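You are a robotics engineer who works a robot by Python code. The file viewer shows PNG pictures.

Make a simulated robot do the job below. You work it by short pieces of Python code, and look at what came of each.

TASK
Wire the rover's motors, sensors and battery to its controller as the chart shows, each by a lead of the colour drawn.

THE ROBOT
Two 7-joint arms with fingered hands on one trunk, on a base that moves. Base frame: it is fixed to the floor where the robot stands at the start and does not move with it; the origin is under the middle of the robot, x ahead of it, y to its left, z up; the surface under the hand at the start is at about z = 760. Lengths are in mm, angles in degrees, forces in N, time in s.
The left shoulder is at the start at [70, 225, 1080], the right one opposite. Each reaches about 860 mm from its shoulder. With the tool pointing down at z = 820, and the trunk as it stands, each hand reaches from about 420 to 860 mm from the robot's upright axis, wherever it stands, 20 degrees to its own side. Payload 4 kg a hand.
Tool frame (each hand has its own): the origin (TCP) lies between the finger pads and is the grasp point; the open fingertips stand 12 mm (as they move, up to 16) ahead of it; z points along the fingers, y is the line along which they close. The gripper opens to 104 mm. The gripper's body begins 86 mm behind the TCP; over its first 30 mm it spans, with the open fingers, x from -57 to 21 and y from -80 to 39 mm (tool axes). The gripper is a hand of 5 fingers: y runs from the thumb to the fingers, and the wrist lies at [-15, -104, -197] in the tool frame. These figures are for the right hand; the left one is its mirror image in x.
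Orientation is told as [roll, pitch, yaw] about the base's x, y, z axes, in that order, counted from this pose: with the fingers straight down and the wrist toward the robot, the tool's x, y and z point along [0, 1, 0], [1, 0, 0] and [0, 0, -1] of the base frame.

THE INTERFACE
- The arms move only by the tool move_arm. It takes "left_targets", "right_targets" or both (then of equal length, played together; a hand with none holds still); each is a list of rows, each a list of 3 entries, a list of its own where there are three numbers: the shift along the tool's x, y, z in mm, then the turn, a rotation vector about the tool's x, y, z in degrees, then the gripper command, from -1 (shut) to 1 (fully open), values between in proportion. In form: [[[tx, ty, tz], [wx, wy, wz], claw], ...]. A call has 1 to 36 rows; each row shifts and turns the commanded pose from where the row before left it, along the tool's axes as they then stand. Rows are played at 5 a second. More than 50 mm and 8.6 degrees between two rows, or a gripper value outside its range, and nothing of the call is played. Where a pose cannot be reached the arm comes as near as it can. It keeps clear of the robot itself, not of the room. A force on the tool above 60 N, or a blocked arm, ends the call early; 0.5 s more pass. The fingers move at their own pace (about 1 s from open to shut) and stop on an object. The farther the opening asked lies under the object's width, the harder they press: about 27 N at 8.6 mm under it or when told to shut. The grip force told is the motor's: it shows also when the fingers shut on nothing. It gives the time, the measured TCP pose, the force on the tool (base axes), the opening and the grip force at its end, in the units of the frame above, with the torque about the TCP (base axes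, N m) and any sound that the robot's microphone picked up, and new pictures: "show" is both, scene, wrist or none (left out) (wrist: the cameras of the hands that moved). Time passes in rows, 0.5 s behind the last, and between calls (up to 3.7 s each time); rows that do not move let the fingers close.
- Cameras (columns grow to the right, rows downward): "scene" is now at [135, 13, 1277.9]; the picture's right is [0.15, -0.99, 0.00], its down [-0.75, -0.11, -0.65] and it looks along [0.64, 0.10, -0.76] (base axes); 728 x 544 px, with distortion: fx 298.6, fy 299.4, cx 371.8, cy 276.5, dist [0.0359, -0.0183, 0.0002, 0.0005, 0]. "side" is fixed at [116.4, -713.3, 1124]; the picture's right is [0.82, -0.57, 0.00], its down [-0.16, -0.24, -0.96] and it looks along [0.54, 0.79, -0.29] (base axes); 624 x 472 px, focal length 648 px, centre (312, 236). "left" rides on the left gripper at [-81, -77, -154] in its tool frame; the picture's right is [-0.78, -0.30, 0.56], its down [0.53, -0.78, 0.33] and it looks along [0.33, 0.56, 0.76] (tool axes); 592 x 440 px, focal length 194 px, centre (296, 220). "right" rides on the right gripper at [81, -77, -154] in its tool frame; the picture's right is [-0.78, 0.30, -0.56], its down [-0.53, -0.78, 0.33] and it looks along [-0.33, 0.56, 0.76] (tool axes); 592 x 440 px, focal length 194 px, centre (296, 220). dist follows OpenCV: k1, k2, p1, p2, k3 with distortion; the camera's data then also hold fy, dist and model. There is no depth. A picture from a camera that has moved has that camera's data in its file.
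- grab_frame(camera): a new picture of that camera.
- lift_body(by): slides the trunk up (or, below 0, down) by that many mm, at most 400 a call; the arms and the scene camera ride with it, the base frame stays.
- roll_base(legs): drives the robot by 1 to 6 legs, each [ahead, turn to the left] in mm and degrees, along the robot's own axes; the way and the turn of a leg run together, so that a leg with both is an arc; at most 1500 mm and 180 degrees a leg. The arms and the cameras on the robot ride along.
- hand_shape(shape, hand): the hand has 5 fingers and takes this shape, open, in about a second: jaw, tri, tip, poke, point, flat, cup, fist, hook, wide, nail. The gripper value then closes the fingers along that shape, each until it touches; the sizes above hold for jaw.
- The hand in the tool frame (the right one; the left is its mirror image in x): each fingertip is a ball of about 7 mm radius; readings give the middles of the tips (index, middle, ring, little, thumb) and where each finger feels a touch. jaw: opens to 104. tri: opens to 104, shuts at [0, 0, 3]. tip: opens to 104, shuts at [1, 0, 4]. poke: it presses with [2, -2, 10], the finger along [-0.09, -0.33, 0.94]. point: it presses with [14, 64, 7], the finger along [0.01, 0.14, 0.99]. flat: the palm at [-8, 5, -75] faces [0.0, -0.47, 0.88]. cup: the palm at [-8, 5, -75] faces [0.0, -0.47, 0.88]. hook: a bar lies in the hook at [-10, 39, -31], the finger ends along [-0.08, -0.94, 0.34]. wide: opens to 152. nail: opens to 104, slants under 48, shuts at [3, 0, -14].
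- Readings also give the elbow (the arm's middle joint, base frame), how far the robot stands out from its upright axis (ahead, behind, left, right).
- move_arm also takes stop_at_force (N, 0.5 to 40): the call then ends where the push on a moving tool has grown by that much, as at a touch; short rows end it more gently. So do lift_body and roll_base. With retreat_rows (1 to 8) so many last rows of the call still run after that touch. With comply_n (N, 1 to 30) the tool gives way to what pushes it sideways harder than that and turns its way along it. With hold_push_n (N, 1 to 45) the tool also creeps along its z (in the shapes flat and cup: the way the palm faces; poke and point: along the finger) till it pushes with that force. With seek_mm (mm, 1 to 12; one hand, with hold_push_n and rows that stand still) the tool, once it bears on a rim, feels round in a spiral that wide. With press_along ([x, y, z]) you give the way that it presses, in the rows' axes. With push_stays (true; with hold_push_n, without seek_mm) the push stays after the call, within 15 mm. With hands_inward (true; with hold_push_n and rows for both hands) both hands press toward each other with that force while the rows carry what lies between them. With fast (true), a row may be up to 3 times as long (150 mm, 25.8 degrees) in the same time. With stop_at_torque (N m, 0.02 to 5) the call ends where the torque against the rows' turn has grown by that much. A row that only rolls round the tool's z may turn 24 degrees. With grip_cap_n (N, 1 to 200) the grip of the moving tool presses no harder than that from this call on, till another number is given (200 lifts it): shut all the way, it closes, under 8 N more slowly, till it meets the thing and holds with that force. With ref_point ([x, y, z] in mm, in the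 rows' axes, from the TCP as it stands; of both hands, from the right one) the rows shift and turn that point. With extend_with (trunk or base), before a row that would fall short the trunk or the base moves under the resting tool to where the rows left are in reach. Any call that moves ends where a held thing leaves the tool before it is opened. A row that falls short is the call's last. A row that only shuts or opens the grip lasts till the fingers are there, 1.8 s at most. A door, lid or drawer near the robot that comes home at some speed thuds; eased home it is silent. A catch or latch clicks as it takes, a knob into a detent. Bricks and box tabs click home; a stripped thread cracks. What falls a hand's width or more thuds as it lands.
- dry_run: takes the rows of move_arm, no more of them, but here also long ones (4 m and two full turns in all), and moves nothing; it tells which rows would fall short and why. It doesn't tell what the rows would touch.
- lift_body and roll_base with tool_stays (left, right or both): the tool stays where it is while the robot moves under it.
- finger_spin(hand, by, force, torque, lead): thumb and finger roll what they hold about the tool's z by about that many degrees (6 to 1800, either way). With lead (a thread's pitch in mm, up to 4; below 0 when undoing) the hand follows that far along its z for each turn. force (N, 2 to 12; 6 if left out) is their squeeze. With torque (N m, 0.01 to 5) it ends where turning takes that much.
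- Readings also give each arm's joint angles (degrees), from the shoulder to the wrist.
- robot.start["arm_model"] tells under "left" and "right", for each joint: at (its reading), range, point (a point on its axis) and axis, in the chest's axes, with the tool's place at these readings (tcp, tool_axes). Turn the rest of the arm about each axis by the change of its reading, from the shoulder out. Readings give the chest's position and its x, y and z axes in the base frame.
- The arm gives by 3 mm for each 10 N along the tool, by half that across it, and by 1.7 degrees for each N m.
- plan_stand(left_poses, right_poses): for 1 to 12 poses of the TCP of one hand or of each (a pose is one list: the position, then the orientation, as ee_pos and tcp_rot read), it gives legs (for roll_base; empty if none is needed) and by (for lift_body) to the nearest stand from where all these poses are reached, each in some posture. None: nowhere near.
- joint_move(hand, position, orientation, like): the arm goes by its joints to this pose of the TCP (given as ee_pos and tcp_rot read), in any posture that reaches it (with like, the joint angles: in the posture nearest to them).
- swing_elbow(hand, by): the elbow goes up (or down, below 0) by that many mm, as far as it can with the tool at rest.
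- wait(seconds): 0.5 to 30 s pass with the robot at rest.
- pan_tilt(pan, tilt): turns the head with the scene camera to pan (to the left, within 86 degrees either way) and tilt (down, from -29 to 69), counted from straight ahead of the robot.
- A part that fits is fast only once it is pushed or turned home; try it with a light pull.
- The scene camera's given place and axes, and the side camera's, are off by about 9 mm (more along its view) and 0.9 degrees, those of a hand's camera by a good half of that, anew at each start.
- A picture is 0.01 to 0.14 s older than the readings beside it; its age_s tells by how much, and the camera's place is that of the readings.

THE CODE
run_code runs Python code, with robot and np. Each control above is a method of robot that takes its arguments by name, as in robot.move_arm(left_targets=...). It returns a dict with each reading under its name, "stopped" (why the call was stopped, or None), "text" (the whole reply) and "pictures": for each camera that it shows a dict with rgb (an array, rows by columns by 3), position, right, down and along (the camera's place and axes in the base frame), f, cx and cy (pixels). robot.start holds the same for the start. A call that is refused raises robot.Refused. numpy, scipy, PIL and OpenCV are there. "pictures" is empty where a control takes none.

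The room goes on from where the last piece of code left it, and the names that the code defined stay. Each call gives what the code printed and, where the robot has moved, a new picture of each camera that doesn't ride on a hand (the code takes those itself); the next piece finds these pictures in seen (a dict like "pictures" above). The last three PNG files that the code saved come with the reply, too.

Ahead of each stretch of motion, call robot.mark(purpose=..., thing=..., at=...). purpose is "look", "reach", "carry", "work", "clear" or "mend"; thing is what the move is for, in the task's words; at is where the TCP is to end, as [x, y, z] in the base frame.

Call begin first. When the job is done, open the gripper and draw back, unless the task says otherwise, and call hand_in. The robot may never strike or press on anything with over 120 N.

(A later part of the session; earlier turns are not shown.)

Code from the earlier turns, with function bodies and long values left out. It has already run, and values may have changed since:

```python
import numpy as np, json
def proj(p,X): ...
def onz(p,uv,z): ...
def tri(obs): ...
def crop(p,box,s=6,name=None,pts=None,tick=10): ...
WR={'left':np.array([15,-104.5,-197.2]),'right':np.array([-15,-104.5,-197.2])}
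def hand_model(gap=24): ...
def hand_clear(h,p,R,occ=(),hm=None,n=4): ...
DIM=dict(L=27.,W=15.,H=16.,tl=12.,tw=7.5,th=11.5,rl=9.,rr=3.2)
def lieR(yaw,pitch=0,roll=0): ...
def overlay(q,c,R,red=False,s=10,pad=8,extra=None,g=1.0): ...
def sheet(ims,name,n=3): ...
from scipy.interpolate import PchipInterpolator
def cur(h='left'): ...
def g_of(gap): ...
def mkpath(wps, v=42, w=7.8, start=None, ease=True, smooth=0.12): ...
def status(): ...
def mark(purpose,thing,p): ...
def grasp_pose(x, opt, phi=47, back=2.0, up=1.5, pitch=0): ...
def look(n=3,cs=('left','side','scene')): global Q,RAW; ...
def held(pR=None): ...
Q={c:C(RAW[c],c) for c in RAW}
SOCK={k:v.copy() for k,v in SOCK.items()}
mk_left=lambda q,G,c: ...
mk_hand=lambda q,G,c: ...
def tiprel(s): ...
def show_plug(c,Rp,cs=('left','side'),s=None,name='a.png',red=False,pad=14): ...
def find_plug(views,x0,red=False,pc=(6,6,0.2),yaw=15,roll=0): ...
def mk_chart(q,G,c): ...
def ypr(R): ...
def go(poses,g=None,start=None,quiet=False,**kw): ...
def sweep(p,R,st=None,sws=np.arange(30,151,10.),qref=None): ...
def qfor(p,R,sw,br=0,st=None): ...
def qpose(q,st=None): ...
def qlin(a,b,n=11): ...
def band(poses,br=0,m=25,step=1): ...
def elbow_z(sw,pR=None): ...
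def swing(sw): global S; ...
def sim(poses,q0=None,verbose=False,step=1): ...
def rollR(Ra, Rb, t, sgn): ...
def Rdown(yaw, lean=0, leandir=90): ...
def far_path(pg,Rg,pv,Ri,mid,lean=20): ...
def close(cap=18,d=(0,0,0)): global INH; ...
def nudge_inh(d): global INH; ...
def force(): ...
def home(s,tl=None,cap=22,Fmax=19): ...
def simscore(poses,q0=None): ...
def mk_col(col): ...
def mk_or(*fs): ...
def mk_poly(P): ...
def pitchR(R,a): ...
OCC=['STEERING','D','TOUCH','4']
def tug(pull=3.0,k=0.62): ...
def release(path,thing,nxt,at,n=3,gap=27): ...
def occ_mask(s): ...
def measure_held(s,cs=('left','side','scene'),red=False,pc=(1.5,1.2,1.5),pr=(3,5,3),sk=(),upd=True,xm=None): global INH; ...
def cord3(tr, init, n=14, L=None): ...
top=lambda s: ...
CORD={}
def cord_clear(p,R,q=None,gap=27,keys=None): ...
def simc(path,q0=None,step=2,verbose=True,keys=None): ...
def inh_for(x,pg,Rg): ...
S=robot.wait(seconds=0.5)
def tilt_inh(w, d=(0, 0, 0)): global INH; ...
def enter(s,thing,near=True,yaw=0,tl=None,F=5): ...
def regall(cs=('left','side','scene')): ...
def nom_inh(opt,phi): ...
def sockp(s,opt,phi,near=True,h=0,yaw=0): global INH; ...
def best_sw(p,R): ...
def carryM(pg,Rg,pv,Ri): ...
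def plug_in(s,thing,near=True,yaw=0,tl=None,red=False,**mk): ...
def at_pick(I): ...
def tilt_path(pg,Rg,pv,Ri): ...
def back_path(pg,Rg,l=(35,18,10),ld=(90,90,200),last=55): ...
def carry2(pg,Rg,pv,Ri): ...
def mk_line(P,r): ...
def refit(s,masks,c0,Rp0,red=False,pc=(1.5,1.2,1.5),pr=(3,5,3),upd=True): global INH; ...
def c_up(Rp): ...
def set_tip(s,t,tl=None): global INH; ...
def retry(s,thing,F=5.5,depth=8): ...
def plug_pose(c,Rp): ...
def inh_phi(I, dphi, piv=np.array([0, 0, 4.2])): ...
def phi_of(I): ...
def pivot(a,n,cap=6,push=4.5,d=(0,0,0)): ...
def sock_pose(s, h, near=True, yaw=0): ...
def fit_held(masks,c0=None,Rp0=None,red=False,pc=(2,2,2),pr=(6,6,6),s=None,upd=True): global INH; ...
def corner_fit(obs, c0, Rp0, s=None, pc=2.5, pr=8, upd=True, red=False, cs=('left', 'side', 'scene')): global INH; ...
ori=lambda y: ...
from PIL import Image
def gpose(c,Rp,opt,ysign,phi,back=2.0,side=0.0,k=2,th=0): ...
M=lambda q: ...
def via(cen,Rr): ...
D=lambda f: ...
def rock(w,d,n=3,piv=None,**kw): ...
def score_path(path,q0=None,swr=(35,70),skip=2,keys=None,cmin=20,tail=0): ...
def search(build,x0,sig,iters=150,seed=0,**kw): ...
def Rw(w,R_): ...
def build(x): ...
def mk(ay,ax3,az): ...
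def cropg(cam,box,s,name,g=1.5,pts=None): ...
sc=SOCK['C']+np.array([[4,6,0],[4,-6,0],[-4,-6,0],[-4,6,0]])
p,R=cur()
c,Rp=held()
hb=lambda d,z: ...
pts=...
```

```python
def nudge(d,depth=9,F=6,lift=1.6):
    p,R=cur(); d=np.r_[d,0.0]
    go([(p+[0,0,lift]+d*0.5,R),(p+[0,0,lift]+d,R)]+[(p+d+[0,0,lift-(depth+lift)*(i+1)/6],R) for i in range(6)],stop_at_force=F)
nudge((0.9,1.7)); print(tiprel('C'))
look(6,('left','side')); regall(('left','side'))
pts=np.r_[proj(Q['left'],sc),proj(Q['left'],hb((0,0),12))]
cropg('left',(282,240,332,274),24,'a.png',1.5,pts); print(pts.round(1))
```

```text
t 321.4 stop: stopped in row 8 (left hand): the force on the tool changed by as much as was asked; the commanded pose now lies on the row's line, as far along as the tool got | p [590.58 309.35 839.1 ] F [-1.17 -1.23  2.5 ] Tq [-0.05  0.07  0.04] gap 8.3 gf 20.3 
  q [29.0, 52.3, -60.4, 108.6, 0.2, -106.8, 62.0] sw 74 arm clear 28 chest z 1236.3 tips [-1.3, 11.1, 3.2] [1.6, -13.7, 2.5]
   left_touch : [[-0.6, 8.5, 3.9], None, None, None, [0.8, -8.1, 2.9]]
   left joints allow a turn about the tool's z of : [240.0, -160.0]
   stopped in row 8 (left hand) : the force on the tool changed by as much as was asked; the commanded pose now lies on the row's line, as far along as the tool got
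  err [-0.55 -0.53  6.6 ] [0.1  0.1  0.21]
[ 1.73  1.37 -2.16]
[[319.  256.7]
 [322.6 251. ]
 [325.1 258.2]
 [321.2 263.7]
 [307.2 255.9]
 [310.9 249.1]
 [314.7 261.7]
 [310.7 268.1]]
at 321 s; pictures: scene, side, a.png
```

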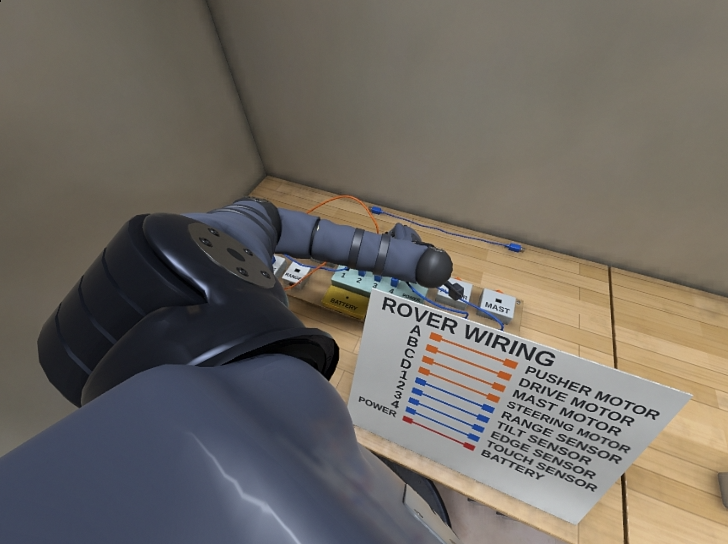

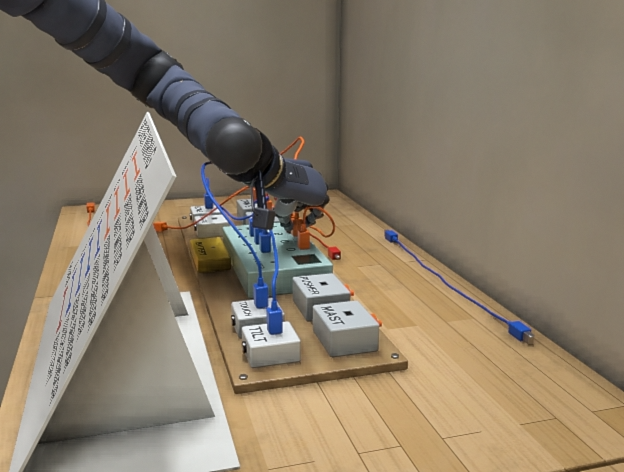

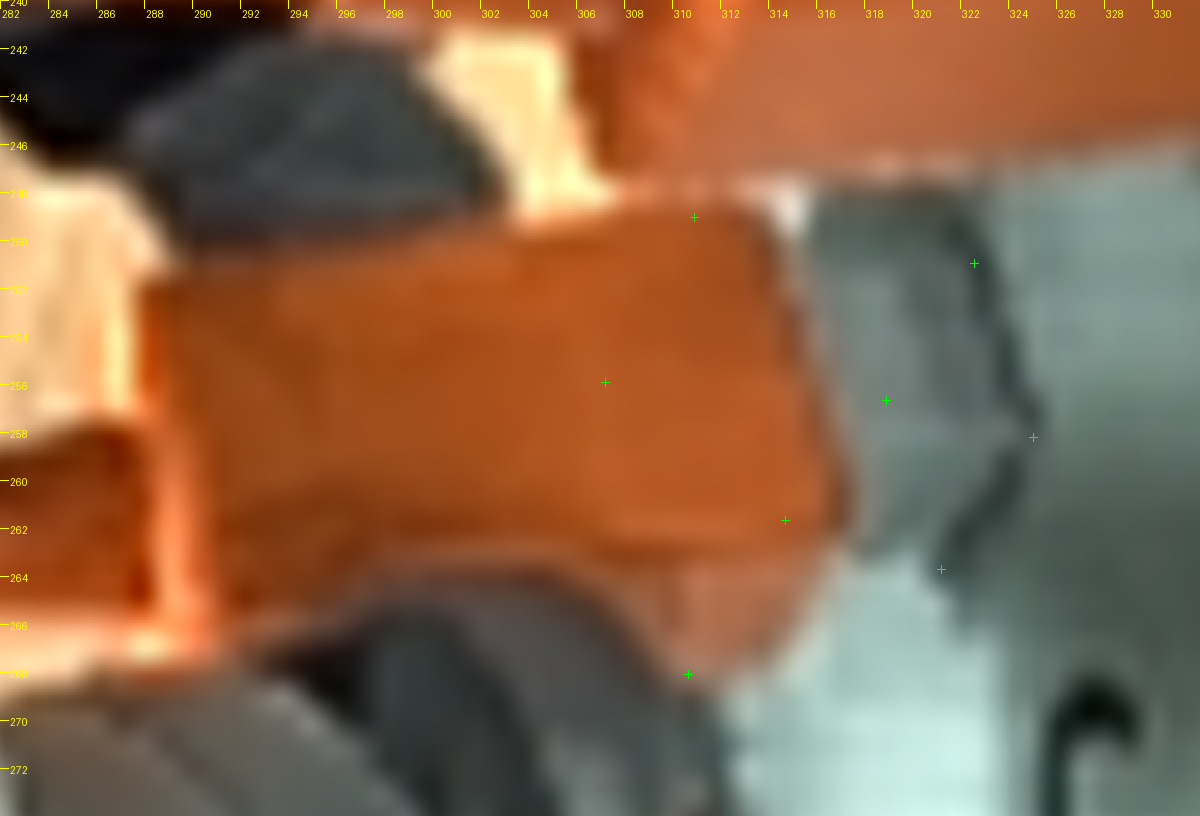

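```python
set_tip('C',np.array([0.6,0.4,-2.7])); print(tiprel('C'))
h=home('C'); print('heard',h)
if h: ok=tug(); print('held',ok)
status(); look(5); regall(('left','side'))
pts=np.r_[proj(Q['left'],hb((0,0),0)),proj(Q['left'],hb((0,0),27.5))]
cropg('left',(272,235,332,278),18,'a.png',1.4,pts)
Image.fromarray(np.clip(RAW['left']['rgb'],0,255).astype(np.uint8)).resize((1184,880),Image.BICUBIC).save('b.png')
```

```text
[ 0.6  0.4 -2.7]
  tip [ 0.64 -1.47 -7.22] F [-0.95 -1.9  15.  ] grip 21.5 None None
  tip [ -0.16  -1.12 -12.93] F [-2.46 -5.57 17.3 ] grip 22.2 snap None
heard snap
tug: rose 5.0 F [ 1.28 -4.01 -4.54]
held True
t 325.5 stop: None | p [588.65 308.49 833.9 ] F [ 0.98 -3.57 -5.1 ] Tq [-0.02  0.   -0.02] gap 8.2 gf 21.8 
  q [28.3, 52.1, -60.3, 108.3, -0.3, -106.3, 62.2] sw 74 arm clear 27 chest z 1235.8 tips [-0.7, 12.3, 3.9] [0.3, -12.4, 2.8]
   left_mean force : [-0.06, -4.21, -4.54]
   left_touch : [[-1.3, 7.5, 4.2], None, None, None, [0.1, -8.2, 2.7]]
   right_mean force : [0.06, -0.27, -0.06]
   left joints allow a turn about the tool's z of : [250.0, -160.0]
at 326 s; pictures: scene, side, a.png, b.png
```

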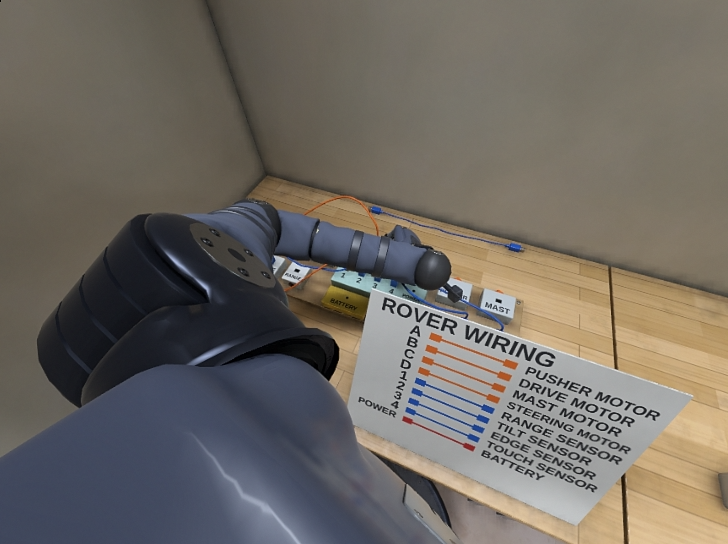

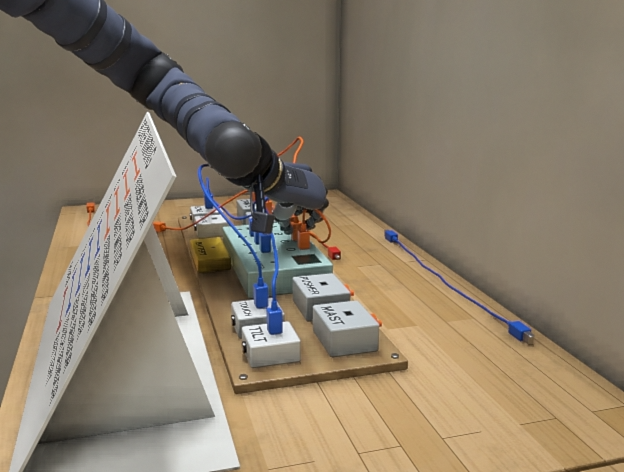

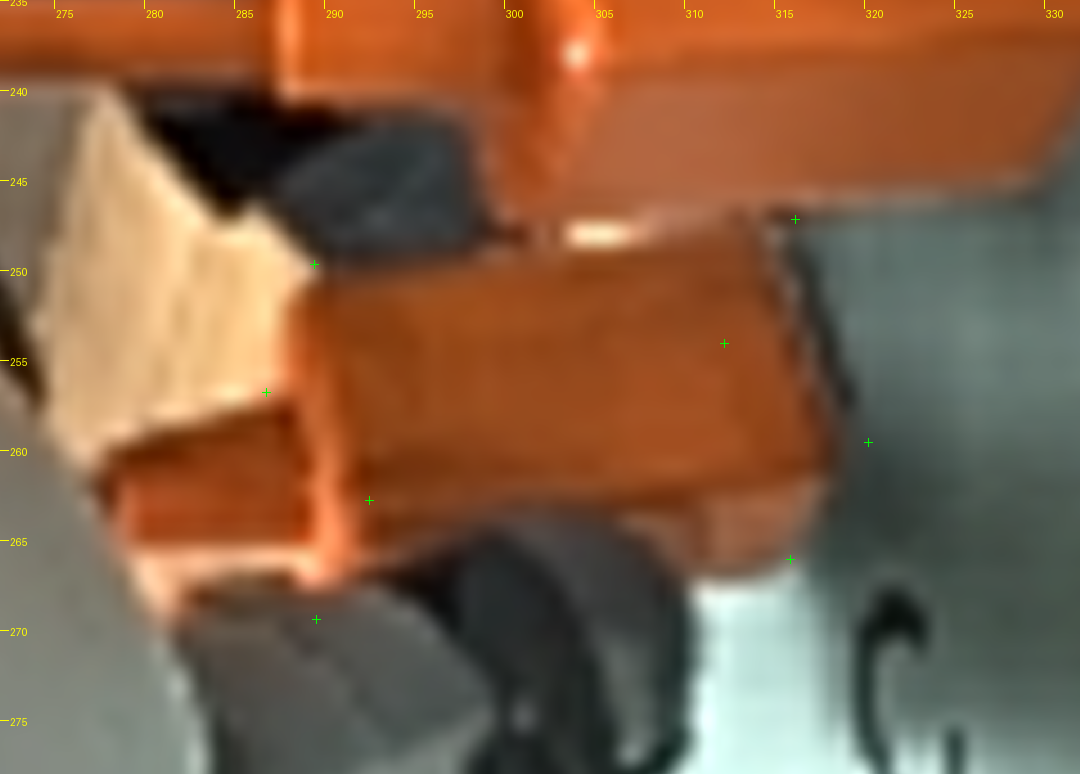

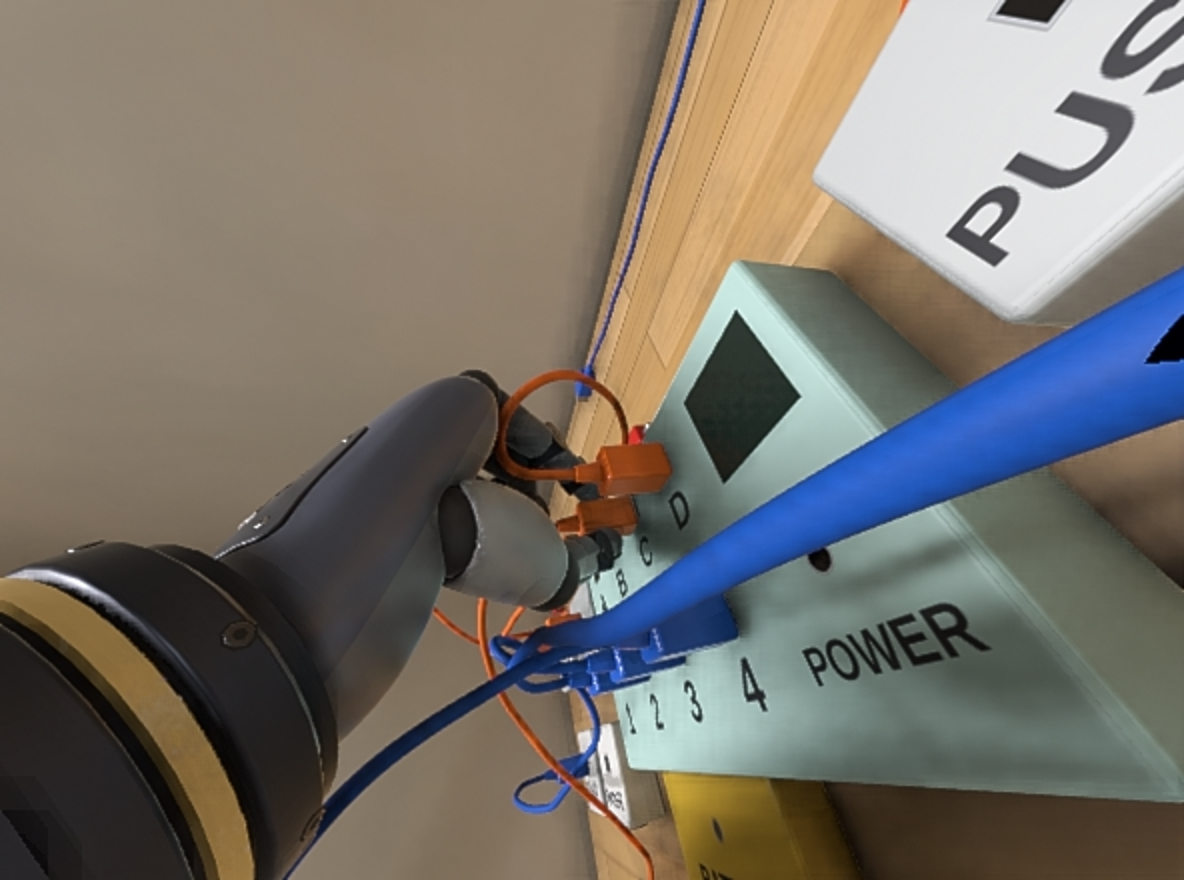

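```python
OCC.append('C')
pts=np.r_[proj(Q['left'],hb((0,-41.9),0)),proj(Q['left'],hb((0,-41.9),27.5))]
cropg('left',(285,212,345,255),14,'a.png',1.3,pts)
cropg('side',(140,205,200,245),16,'b.png',1.1)
print(onz(Q['side'],(159.5,226.5),767))
```

```text
[390.06 599.17 767.  ]
at 326 s; pictures: a.png, b.png
```

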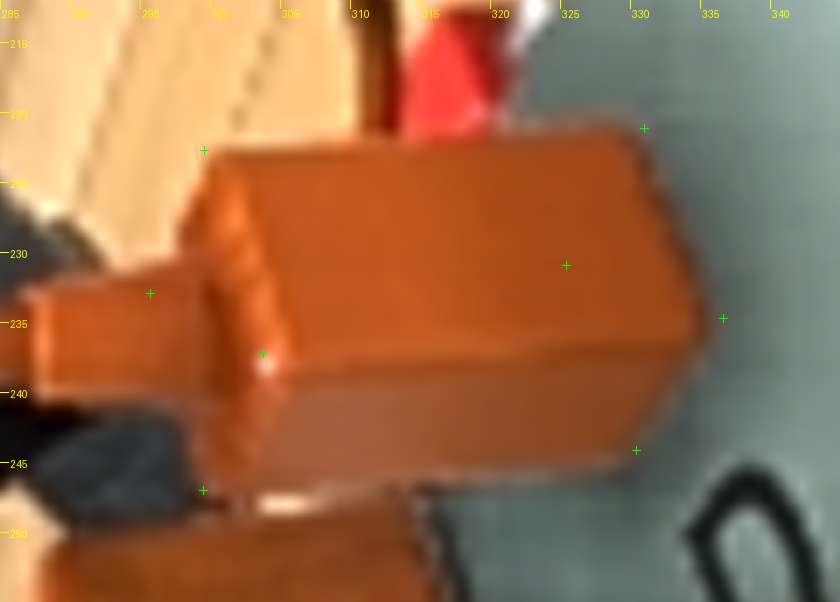

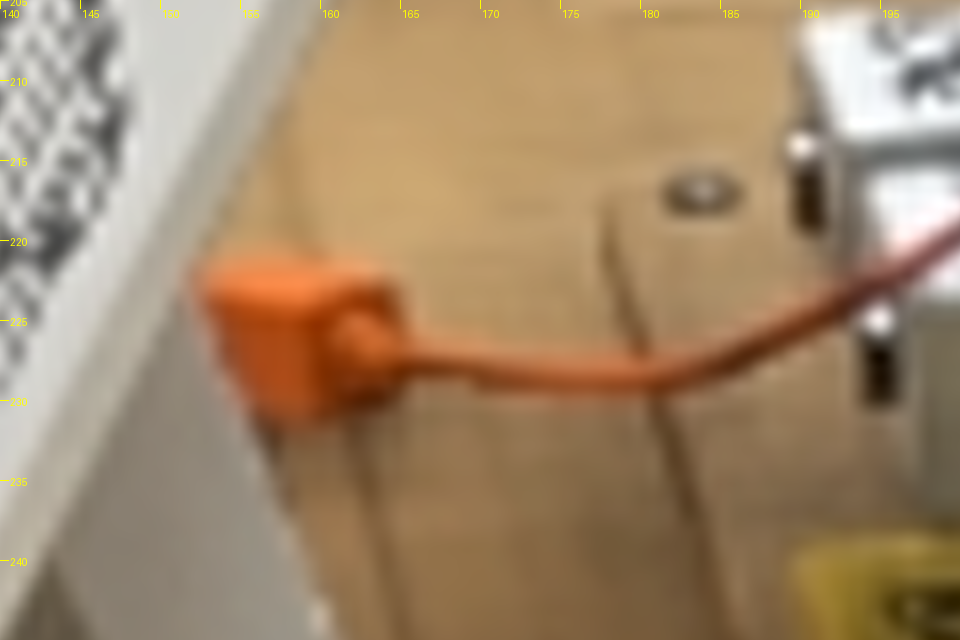

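```python
xg=np.array([388,605,767,125.])
CORD['C']=PchipInterpolator(np.arange(7),np.array([top('C'),(582,318,885),(545,375,895),(490,460,860),(445,525,800),(420,560,765),(402,586,767)]))(np.linspace(0,6,60))
for phi in (42,47):
    pg,Rg=grasp_pose(xg,1,phi,2,2,0); print(phi,best_sw(pg,Rg),(pg+Rg@WR['left']).round(),hand_clear('left',pg,Rg,OCC,hand_model(24),3),cord_clear(pg,Rg,qfor(pg,Rg,60),24)[:2])
sweep(pg,Rg,sws=np.arange(20,101,10.))
for phi in (40,45,50):
    ps,Rs=sockp('MAST',1,phi,True,0); print(phi,best_sw(ps,Rs),hand_clear('left',ps,Rs,OCC,hand_model(14),2),cord_clear(ps,Rs,qfor(ps,Rs,70),14)[:3])
sweep(ps,Rs,sws=np.arange(30,121,10.))
```

```text
42 (30, 130) [383. 430. 914.] [(-3.8, 'cam', 'bat'), (2.1, 'fingers', 'EDGE_m'), (7.8, 'fingers', 'board')] [(15, 'C', 'fingers'), (28, '3', 'palm')]
47 (30, 130) [376. 440. 926.] [(6.9, 'fingers', 'EDGE_m'), (9.5, 'fingers', 'board'), (9.8, 'fingers', 'table')] [(16, 'C', 'fingers'), (29, '3', 'palm')]
  sw 20 room 116 body 34 [-32.   7.  34. 113. -31. -80.  27.] [ 149.   80. -153.]
  sw 30 room 116 body 50 [-36.  14.  29. 113. -27. -84.  34.] [ 153.   84. -146.]
  sw 40 room 116 body 67 [-40.  22.  24. 113. -22. -87.  42.] [ 158.   87. -138.]
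  sw 50 room 116 body 84 [-43.  29.  20. 113. -17. -90.  50.] [ 163.   90. -130.]
  sw 60 room 116 body 100 [-46.  37.  15. 113. -12. -92.  58.] [ 168.   92. -122.]
  sw 70 room 116 body 114 [-49.  45.  11. 113.  -6. -94.  67.] [ 174.   94. -113.]
  sw 80 room 116 body 127 [-51.  53.   7. 113.  -1. -94.  75.] [ 179.   94. -105.]
  sw 90 room 116 body 138 [-52.  61.   2. 113.   5. -94.  84.] [-175.   94.  -96.]
  sw 100 room 116 body 146 [-51.  69.  -5. 113.  11. -93.  92.] [-169.   93.  -88.]
40 (50, 110) [(9.2, 'tips', 'MAST_m'), (18.3, 'curled', 'PUSHER_m')] [(-37, '4', 'wrist'), (19, '2', 'flange'), (96, 'D', 'palm')]
45 (40, 100) [(9.2, 'tips', 'MAST_m'), (12.7, 'curled', 'PUSHER_m')] [(-29, '4', 'wrist'), (8, '2', 'flange'), (91, 'D', 'palm')]
50 (40, 120) [(6.9, 'curled', 'PUSHER_m'), (9.2, 'tips', 'MAST_m')] [(-15, '4', 'wrist'), (-3, '2', 'flange'), (85, '3', 'forearm')]
  sw 30 room 3 body 67 [  0.  24. -16. 102.  20. -36.  67.] [-160.   36. -113.]
  sw 40 room 15 body 82 [  3.  31. -24. 102.  15. -34.  80.] [-165.   34. -100.]
  sw 50 room 26 body 95 [  7.  37. -33. 102.   9. -32.  94.] [-171.   32.  -86.]
  sw 60 room 32 body 106 [ 13.  43. -43. 102.   2. -31. 110.] [-178.   31.  -70.]
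  sw 70 room 36 body 115 [ 22.  48. -56. 102.  -5. -32. 125.] [175.  32. -55.]
  sw 80 room 40 body 121 [ 32.  52. -70. 102. -12. -33. 140.] [168.  33. -40.]
  sw 90 room 42 body 124 [ 44.  53. -86. 102. -18. -35. 154.] [162.  35. -26.]
  sw 100 room 46 body 126 [  57.   53. -103.  102.  -22.  -38.  167.] [158.  38. -13.]
  sw 110 room 50 body 125 [  68.   50. -118.  102.  -25.  -41.  178.] [155.  41.  -2.]
  sw 120 room 54 body 122 [  77.   46. -132.  102.  -27.  -44. -171.] [153.  44.   9.]
at 326 s; pictures: none, as the robot has not moved
```

```python
p,R=cur(); pg,Rg=grasp_pose(xg,1,47,2,2,0)
def build(x): return mkpath([(p+[-2,-10,22],Rw((-3,0,0),R)),(p+[-12,-8,70]+x[0:3],Rw(np.array([-18,0,0])+x[3:6],R)),(np.array([505,400,945])+x[6:9],Rw(x[9:12],Rdown(10,25,270))),(np.array([415,560,880])+x[12:15],Rw(x[15:18],Rdown(28,36,295))),(pg+[-4,0,55],Rg)],start=(p,R),v=34,w=7.5)
x=search(build,np.zeros(18),[4,4,6,5,5,5,15,20,12,8,8,8,12,15,12,6,6,6],iters=100,swr=(40,70),skip=4,cmin=18,seed=1)
path=build(x); qs=simc(path,step=2)
```

```text
(np.float64(57.67339863681426), {'n': 17, 'jm': 7, 'sw': 127, 'room': 25, 'body': 123, 'cord': 16, 'hand': 44.8, 'dq': 7}) [  1.   6.  -0. -10.  -2.  -2.  -2.  42.   3.   9.  11.   8.   5. -20.  -3.   5.   3.   1.]
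n=17 room 25@0 body 123 joint 7(j6)@0 hand (6.9, 'tips', 'plugC')@0 max dq 7 end sw 127 [ -1.  95. -67. 123.  26. -88. 113.]
cords (-27, '4', 'wrist') @ 0
  0 [587. 299. 852.] sw 73 [  29.   53.  -59.  112.    2. -108.   62.] (6.9, 'tips', 'plugC') (-27, '4', 'wrist')
  2 [583. 301. 885.] sw 75 [ 25.  63. -50. 123.  11. -99.  69.] (31.3, 'tips', 'plugC') (11, '4', 'cam')
  4 [575. 310. 909.] sw 80 [ 21.  73. -44. 128.  20. -91.  77.] (52.4, 'tips', 'plugC') (16, '3', 'tips')
  6 [548. 362. 933.] sw 83 [  22.   78.  -42.  131.   29. -101.   76.] (75.1, 'tips', 'plug2') (16, 'B', 'fingers')
  8 [511. 431. 948.] sw 92 [  19.   88.  -43.  134.   37. -104.   79.] (76.0, 'cam', 'chart') (46, '4', 'cam')
  10 [473. 478. 934.] sw 103 [  13.   96.  -49.  136.   36. -101.   89.] (63.4, 'cam', 'chart') (57, '4', 'cam')
  12 [434. 521. 894.] sw 112 [  7.  96. -58. 135.  29. -99. 102.] (62.7, 'wrist', 'chart') (23, '3', 'tips')
  14 [404. 567. 856.] sw 121 [  2.  96. -64. 129.  26. -93. 109.] (55.3, 'fingers', 'plugEDGE') (24, '3', 'fingers')
  16 [386. 602. 826.] sw 127 [ -1.  95. -67. 123.  26. -88. 113.] (44.8, 'fingers', 'plugEDGE') (23, '3', 'palm')
  16 [386. 602. 826.] sw 127 [ -1.  95. -67. 123.  26. -88. 113.] (44.8, 'fingers', 'plugEDGE') (23, '3', 'palm')
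at 326 s; pictures: none, as the robot has not moved
```

```python
w1=(p+[-2,-10,22],Rw((-3,0,0),R)); w2=(p+[-22,0,82],Rw((-24,0,0),R))
path1=mkpath([w1,w2],start=(p,R),v=26,w=7.0); q1=simc(path1,step=1)
for sw in (45,52,60):
    q0=qfor(*w2,sw); 
    path2=mkpath([((510,410,945),Rdown(10,25,270)),((420,550,890),Rdown(28,36,295)),(pg+[-4,0,55],Rg)],start=w2,v=34,w=7.5); print(sw,q0.round()); qs=simc(path2,q0,verbose=False)
```

```text
n=5 room 25@0 body 122 joint 7(j6)@0 hand (4.1, 'tips', 'plugC')@0 max dq 7 end sw 79 [ 22.  72. -44. 130.  20. -95.  75.]
cords (-33, '4', 'wrist') @ 0
  0 [588. 301. 847.] sw 73 [  29.   53.  -59.  111.    1. -108.   62.] (4.1, 'tips', 'plugC') (-33, '4', 'wrist')
  1 [584. 299. 869.] sw 73 [  28.   56.  -55.  116.    5. -107.   64.] (17.5, 'tips', 'plugC') (-9, '4', 'flange')
  2 [579. 300. 889.] sw 74 [  26.   61.  -51.  122.   11. -103.   67.] (33.9, 'tips', 'plugC') (13, '3', 'tips')
  3 [571. 305. 908.] sw 77 [ 23.  68. -46. 128.  17. -98.  72.] (51.6, 'tips', 'plugC') (16, '3', 'tips')
  4 [567. 308. 916.] sw 79 [ 22.  72. -44. 130.  20. -95.  75.] (57.4, 'wrist', 'chart') (17, 'B', 'tips')
  4 [567. 308. 916.] sw 79 [ 22.  72. -44. 130.  20. -95.  75.] (57.4, 'wrist', 'chart') (17, 'B', 'tips')
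45 [  -2.   44.   -6.  130.    3. -101.   44.]
n=13 room 46@0 body 97 joint 2(j4)@5 hand (39.3, 'cam', 'chart')@5 max dq 7 end sw 58 [-50.  35.  24. 123. -10. -97.  51.]
cords (6, 'B', 'tips') @ 0
52 [  -1.   50.  -11.  130.    7. -101.   51.]
n=13 room 52@0 body 109 joint 2(j4)@5 hand (39.3, 'cam', 'chart')@5 max dq 9 end sw 65 [-54.  41.  22. 123.  -6. -98.  58.]
cords (6, 'B', 'tips') @ 0
60 [   2.   57.  -17.  130.   11. -100.   58.]
n=13 room 56@0 body 121 joint 2(j4)@5 hand (39.3, 'cam', 'chart')@5 max dq 13 end sw 74 [-58.  48.  20. 123.  -1. -99.  67.]
cords (6, 'B', 'tips') @ 0
at 326 s; pictures: none, as the robot has not moved
```

```python
p,R=cur(); w2=(p+[-34,0,88],Rw((-24,-4,0),R))
mark('clear','orange lead plug in socket C',w2[0])
go([(p+[0,-0.8,-2.5],R),(p+[0,-1.5,-5.0],R)],quiet=True); print(force())
p1,R1=cur(); go([(p1,R1)]*2+mkpath([w1,w2],v=26,w=7.0),g_of(23),quiet=True); status()
if not S['stopped']:
    mark('reach','orange lead, free plug for MAST',pg+[-4,0,55]); swing(48)
    path2=mkpath([((510,405,935),Rw((0,-6,0),Rdown(10,25,270))),((425,545,890),Rdown(28,36,295)),(pg+[-8,0,58],Rg)],v=34,w=7.5); qs=simc(path2,step=2)
look(2); regall()
Image.fromarray(np.clip(RAW['left']['rgb'],0,255).astype(np.uint8)).resize((1184,880),Image.BICUBIC).save('b.png')
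```

```text
[ 0.29 -1.17  4.6 ]
t 329.9 stop: None | p [555.39 309.92 918.  ] F [ 0.85 -0.35 -0.6 ] Tq [-0.01  0.02  0.01] gap 25.2 gf 0.1 
  q [18.6, 71.7, -43.8, 133.6, 14.4, -97.0, 79.0] sw 80 arm clear 41 chest z 1236.4 tips [0.1, 19.0, 4.2] [0.3, -20.4, 3.0]
   left joints allow a turn about the tool's z of : [260.0, -20.0]
swing by -126.26212546741044
t 331.3 stop: None | p [555.64 309.79 917.5 ] F [0.03 0.54 0.7 ] Tq [-0.02 -0.01 -0.01] gap 25.2 gf 0.1 
  q [-4.7, 47.1, -9.1, 133.4, 0.0, -100.7, 50.4] sw 49 arm clear 31 chest z 1236.0 tips [0.1, 19.0, 4.2] [0.3, -20.4, 3.0]
n=12 room 35@0 body 107 joint 2(j4)@3 hand (31.6, 'cam', 'chart')@3 max dq 8 end sw 64 [-54.  40.  23. 124.  -7. -98.  57.]
cords (13, 'B', 'tips') @ 0
  0 [548. 327. 923.] sw 51 [  -8.   49.   -6.  135.    0. -102.   51.] (39.3, 'wrist', 'chart') (13, 'B', 'tips')
  2 [520. 387. 934.] sw 56 [ -23.   52.    5.  141.   -1. -102.   54.] (38.3, 'cam', 'chart') (32, 'C', 'tips')
  4 [488. 445. 930.] sw 58 [ -37.   51.   17.  142.   -1. -103.   54.] (32.3, 'cam', 'chart') (49, 'C', 'tips')
  6 [453. 502. 912.] sw 59 [ -47.   46.   25.  140.   -1. -103.   53.] (63.1, 'cam', 'chart') (34, '3', 'tips')
  8 [420. 552. 885.] sw 61 [ -52.   43.   28.  135.   -2. -102.   54.] (62.6, 'tips', 'plugEDGE') (32, '3', 'fingers')
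  10 [389. 593. 841.] sw 64 [-54.  40.  24. 126.  -6. -99.  56.] (53.9, 'fingers', 'plugEDGE') (28, '3', 'fingers')
  11 [382. 602. 829.] sw 64 [-54.  40.  23. 124.  -7. -98.  57.] (49.8, 'fingers', 'plugEDGE') (28, '3', 'palm')
at 331 s; pictures: scene, side, b.png
```

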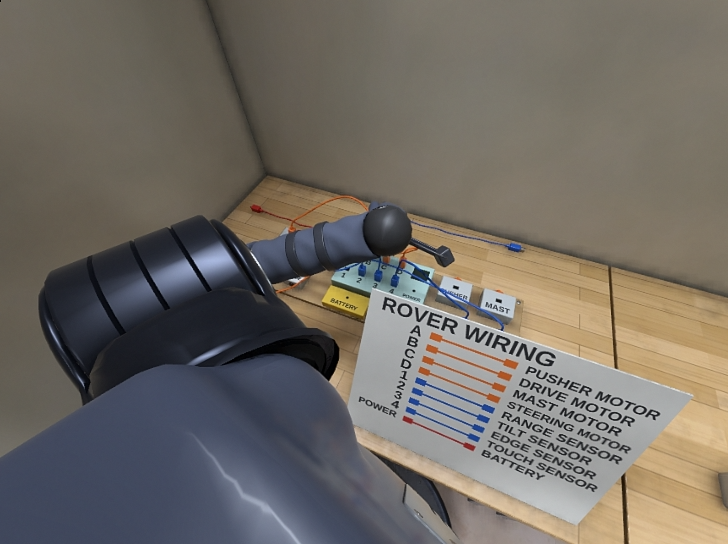

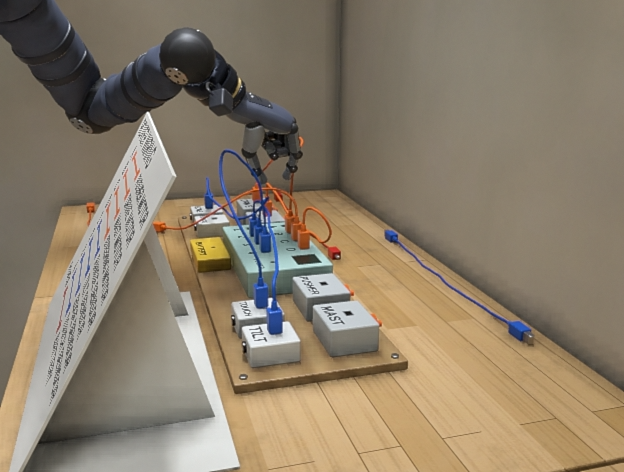

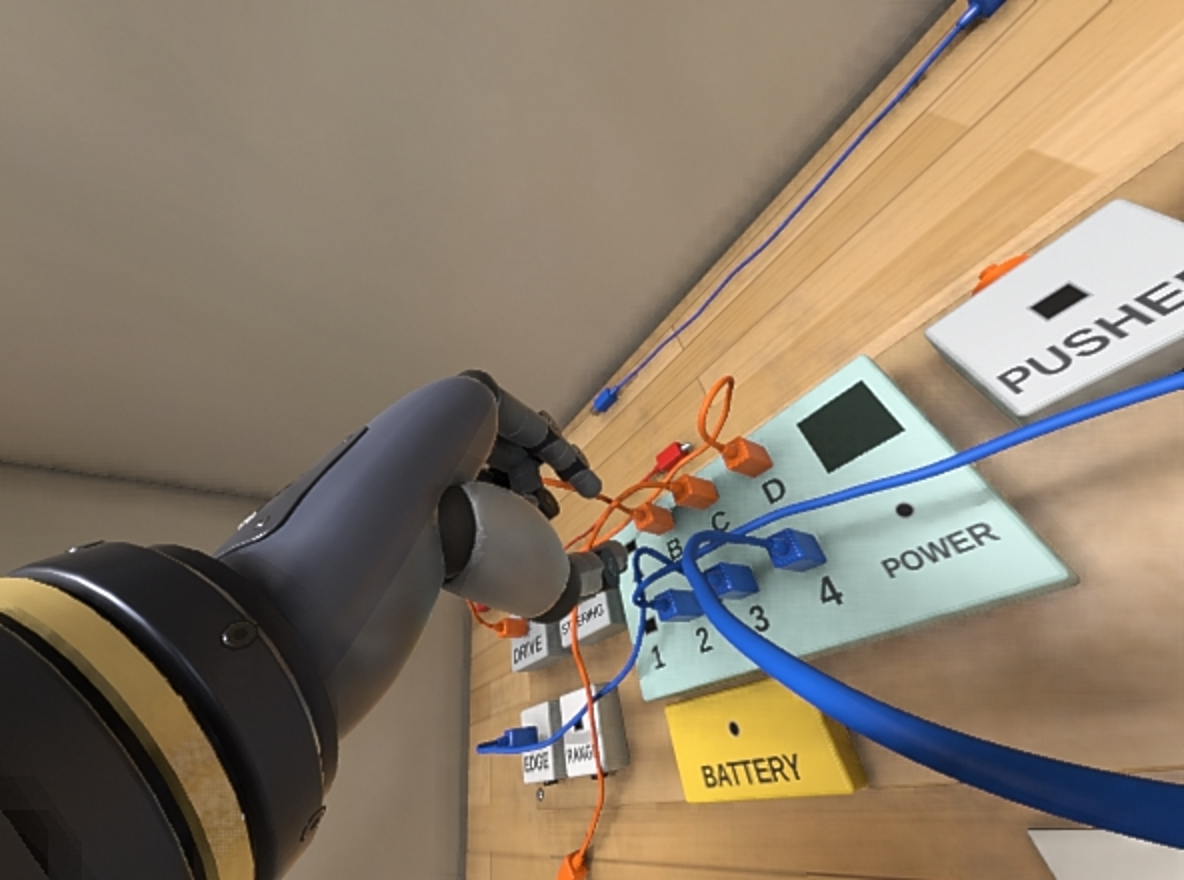

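```python
print(tri([(Q['left'],(286.5,433.5)),(Q['side'],(159.5,226.5))]), onz(Q['left'],(286.5,433.5),767), onz(Q['left'],(293,422),765))
xg[:2]=onz(Q['left'],(286.3,434),767)[:2]*0.5+np.array([390,599])*0.5
pg,Rg=grasp_pose(xg,1,47,2,2,0)
path2=mkpath([((522,410,938),Rw((0,-3,0),Rdown(10,24,270))),((435,545,895),Rdown(28,35,295)),(pg+[-8,0,58],Rg)],v=34,w=7.5); qs=simc(path2,verbose=False)
go(path2); look(4); regall()
Image.fromarray(np.clip(RAW['left']['rgb'],0,255).astype(np.uint8)).resize((1184,880),Image.BICUBIC).save('b.png')
```

```text
(array([390.08, 588.44, 769.42]), [array([-0.19,  0.6 ]), array([0.35, 0.19])]) [390.11 591.43 767.  ] [403.87 571.17 765.  ]
n=12 room 39@0 body 105 joint 4(j4)@3 hand (43.5, 'wrist', 'chart')@0 max dq 8 end sw 62 [ -52.   39.   22.  124.   -8. -100.   56.]
cords (10, 'B', 'tips') @ 0
t 334.0 stop: None | p [382.87 591.86 829.7 ] F [0.22 0.92 0.8 ] Tq [0.02 0.01 0.04] gap 25.2 gf 0.0 
  q [-52.0, 38.6, 21.5, 124.2, -8.5, -99.6, 56.6] sw 62 arm clear 119 chest z 1236.7 tips [0.1, 19.0, 4.2] [0.3, -20.4, 3.0]
   left joints allow a turn about the tool's z of : [160.0, -190.0]
  err [-1.31 -0.25  0.29] [ 0.07 -0.44 -0.01]
at 334 s; pictures: scene, side, b.png
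```

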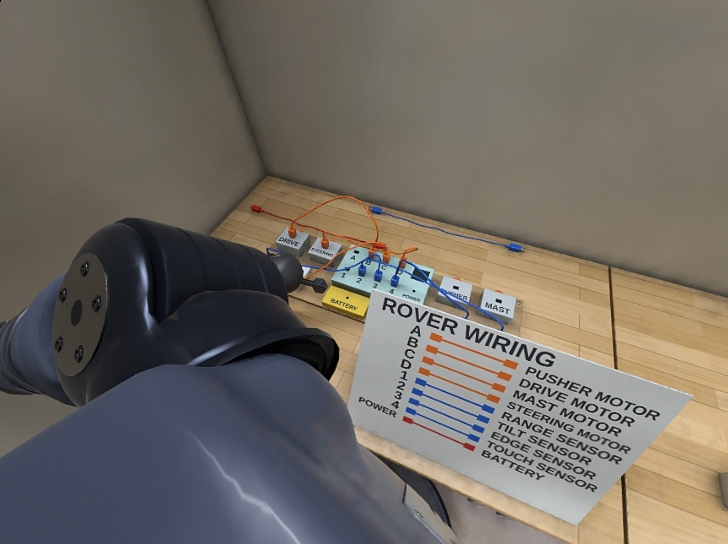

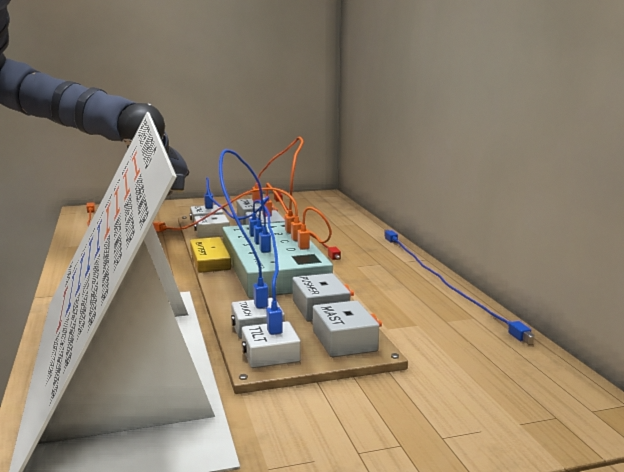

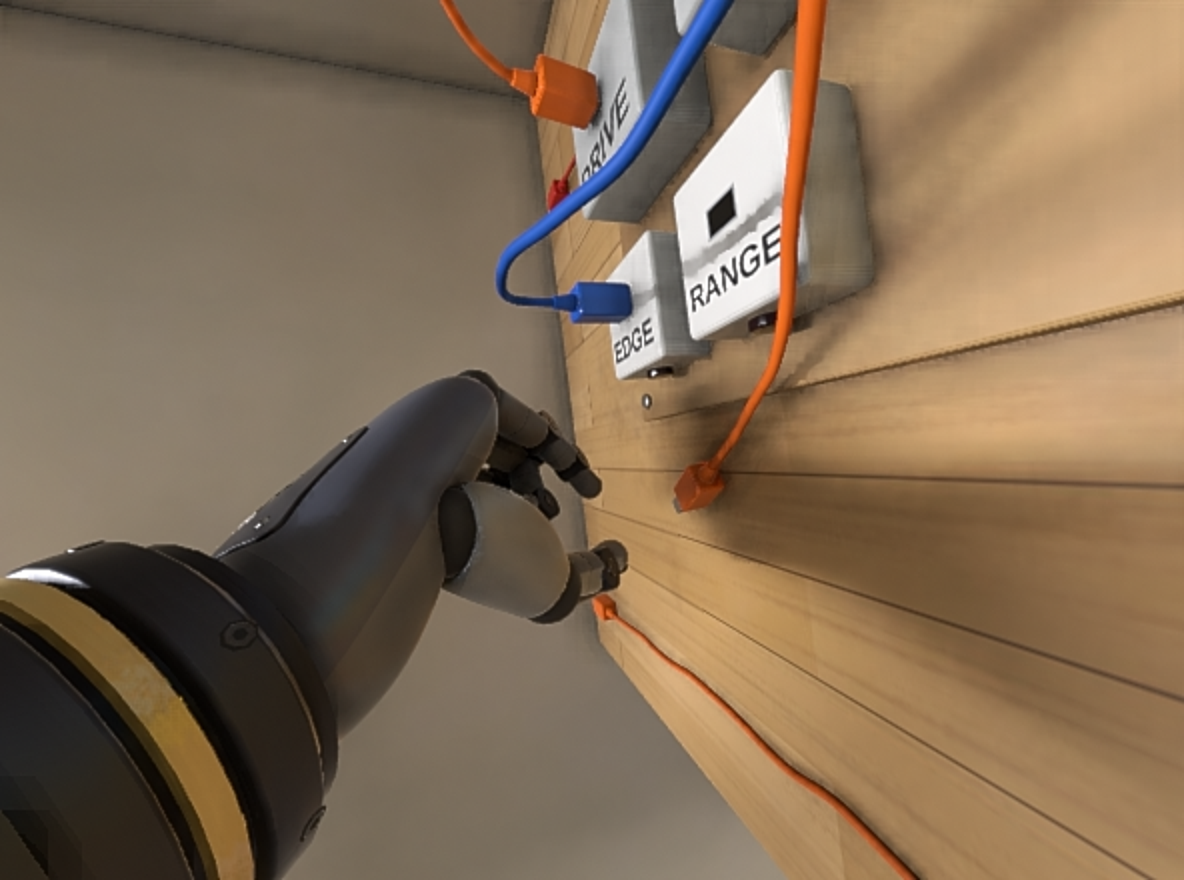

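```python
x=find_plug([(Q['left'],mk_left),(Q['side'],mk_or(mk_hand,mk_chart))],xg); print(x)
sheet([overlay(Q['left'],x[:3],lieR(x[3],0,r_),False,pad=8,g=1.8) for r_ in (0,90)]+[overlay(Q['side'],x[:3],lieR(x[3]),False,pad=8,g=1.3)],'a.png')
cropg('left',(328,222,372,264),22,'b.png',2.0)
hbs=lambda s,z:SOCK[s]+np.array([[7,7.25,0],[7,-7.25,0],[-7,-7.25,0],[-7,7.25,0]])*0.97+[0,0,z]
cropg('left',(245,15,325,175),7,'c.png',1.4,np.r_[proj(Q['left'],hbs('DRIVE',0)),proj(Q['left'],hbs('DRIVE',27.5)),proj(Q['left'],hbs('EDGE',0)),proj(Q['left'],hbs('EDGE',27.5))])
```

```text
[387.74 595.03 767.25 125.26]
at 334 s; pictures: a.png, b.png, c.png
```

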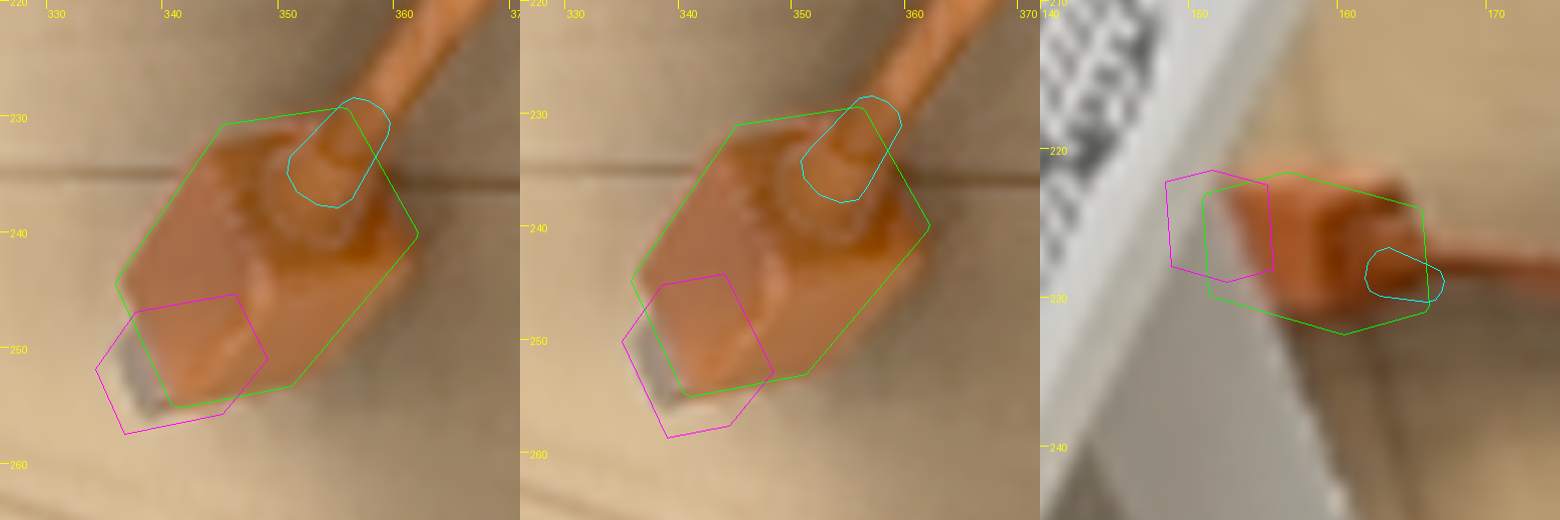

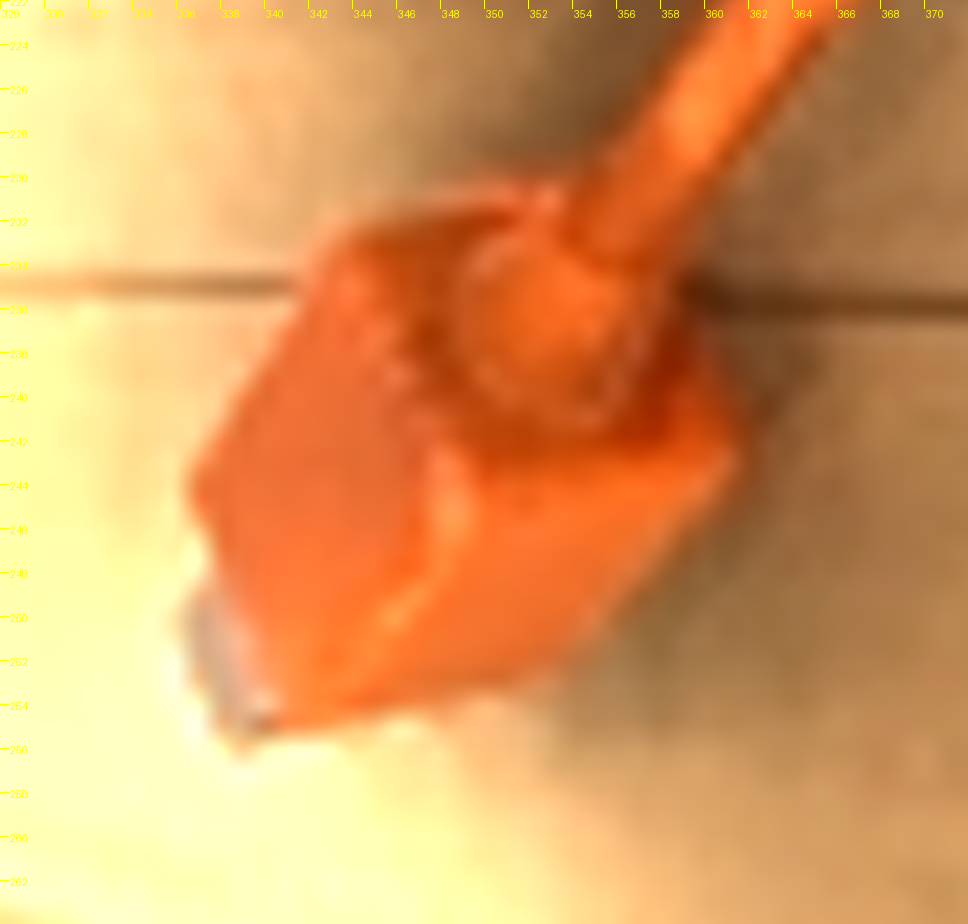

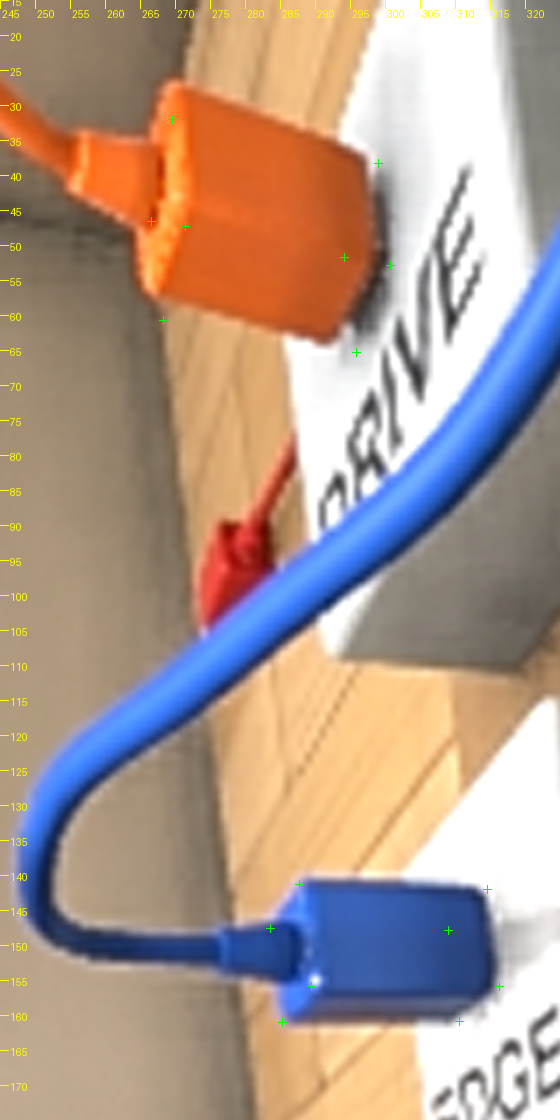

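```python
look(12,('left','side')); regall(('left','side'))
obs=[('left','top',(343.2,232.3),0.5),('left','top',(349,243.3),0.5),('left','top',(361.7,242.3),0.6),('left','top',(354.5,230),0.8),('left','bot',(336.4,243.8),0.4),('left','bot',(340.6,255.3),0.5),('left','bot',(352.5,253.2),0.7),
     ('side','top',(159,223),0.7),('side','top',(164.6,222),0.7),('side','top',(159.3,231.3),0.7)]
c,Rp=corner_fit(obs,x[:3],lieR(121),None,pc=3,pr=6,upd=False,cs=('left','side')); print(c,ypr(Rp))
def tongue_pts(c,Rp,w,h,tl=11.7,ch=0.0):
    L=DIM['L']/2; return np.array([[L+tl,sy*(w/2-ch),sz*(h/2-ch)] for sy,sz in ((1,1),(-1,1),(-1,-1),(1,-1))])@Rp.T+c
ims=[]
for w,h in ((7.5,11.5),(11.5,7.5)):
    d=dict(RAW['left']); d['rgb']=np.clip(np.asarray(d['rgb'],float)*1.5,0,255); pts=proj(Q['left'],tongue_pts(c,Rp,w,h)); print(pts.round(1)); ims.append(crop(d,(328,238,356,264),24,None,pts=pts,tick=2))
sheet(ims,'b.png')
```

```text
cost 8.3 axis [-0.52  0.85 -0.13] wide [-0.04  0.13  0.99] in hand [-42.28   4.19  43.33] phi 39.8 
  touches in plug axes []
[387.56 593.21 769.21] [121.55   7.4    1.84]
[[337.7 256.6]
 [335.4 250.8]
 [344.3 249. ]
 [346.6 254.7]]
[[339.9 257.9]
 [336.4 249. ]
 [342.2 247.8]
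 [345.7 256.6]]
at 334 s; pictures: a.png, b.png
```

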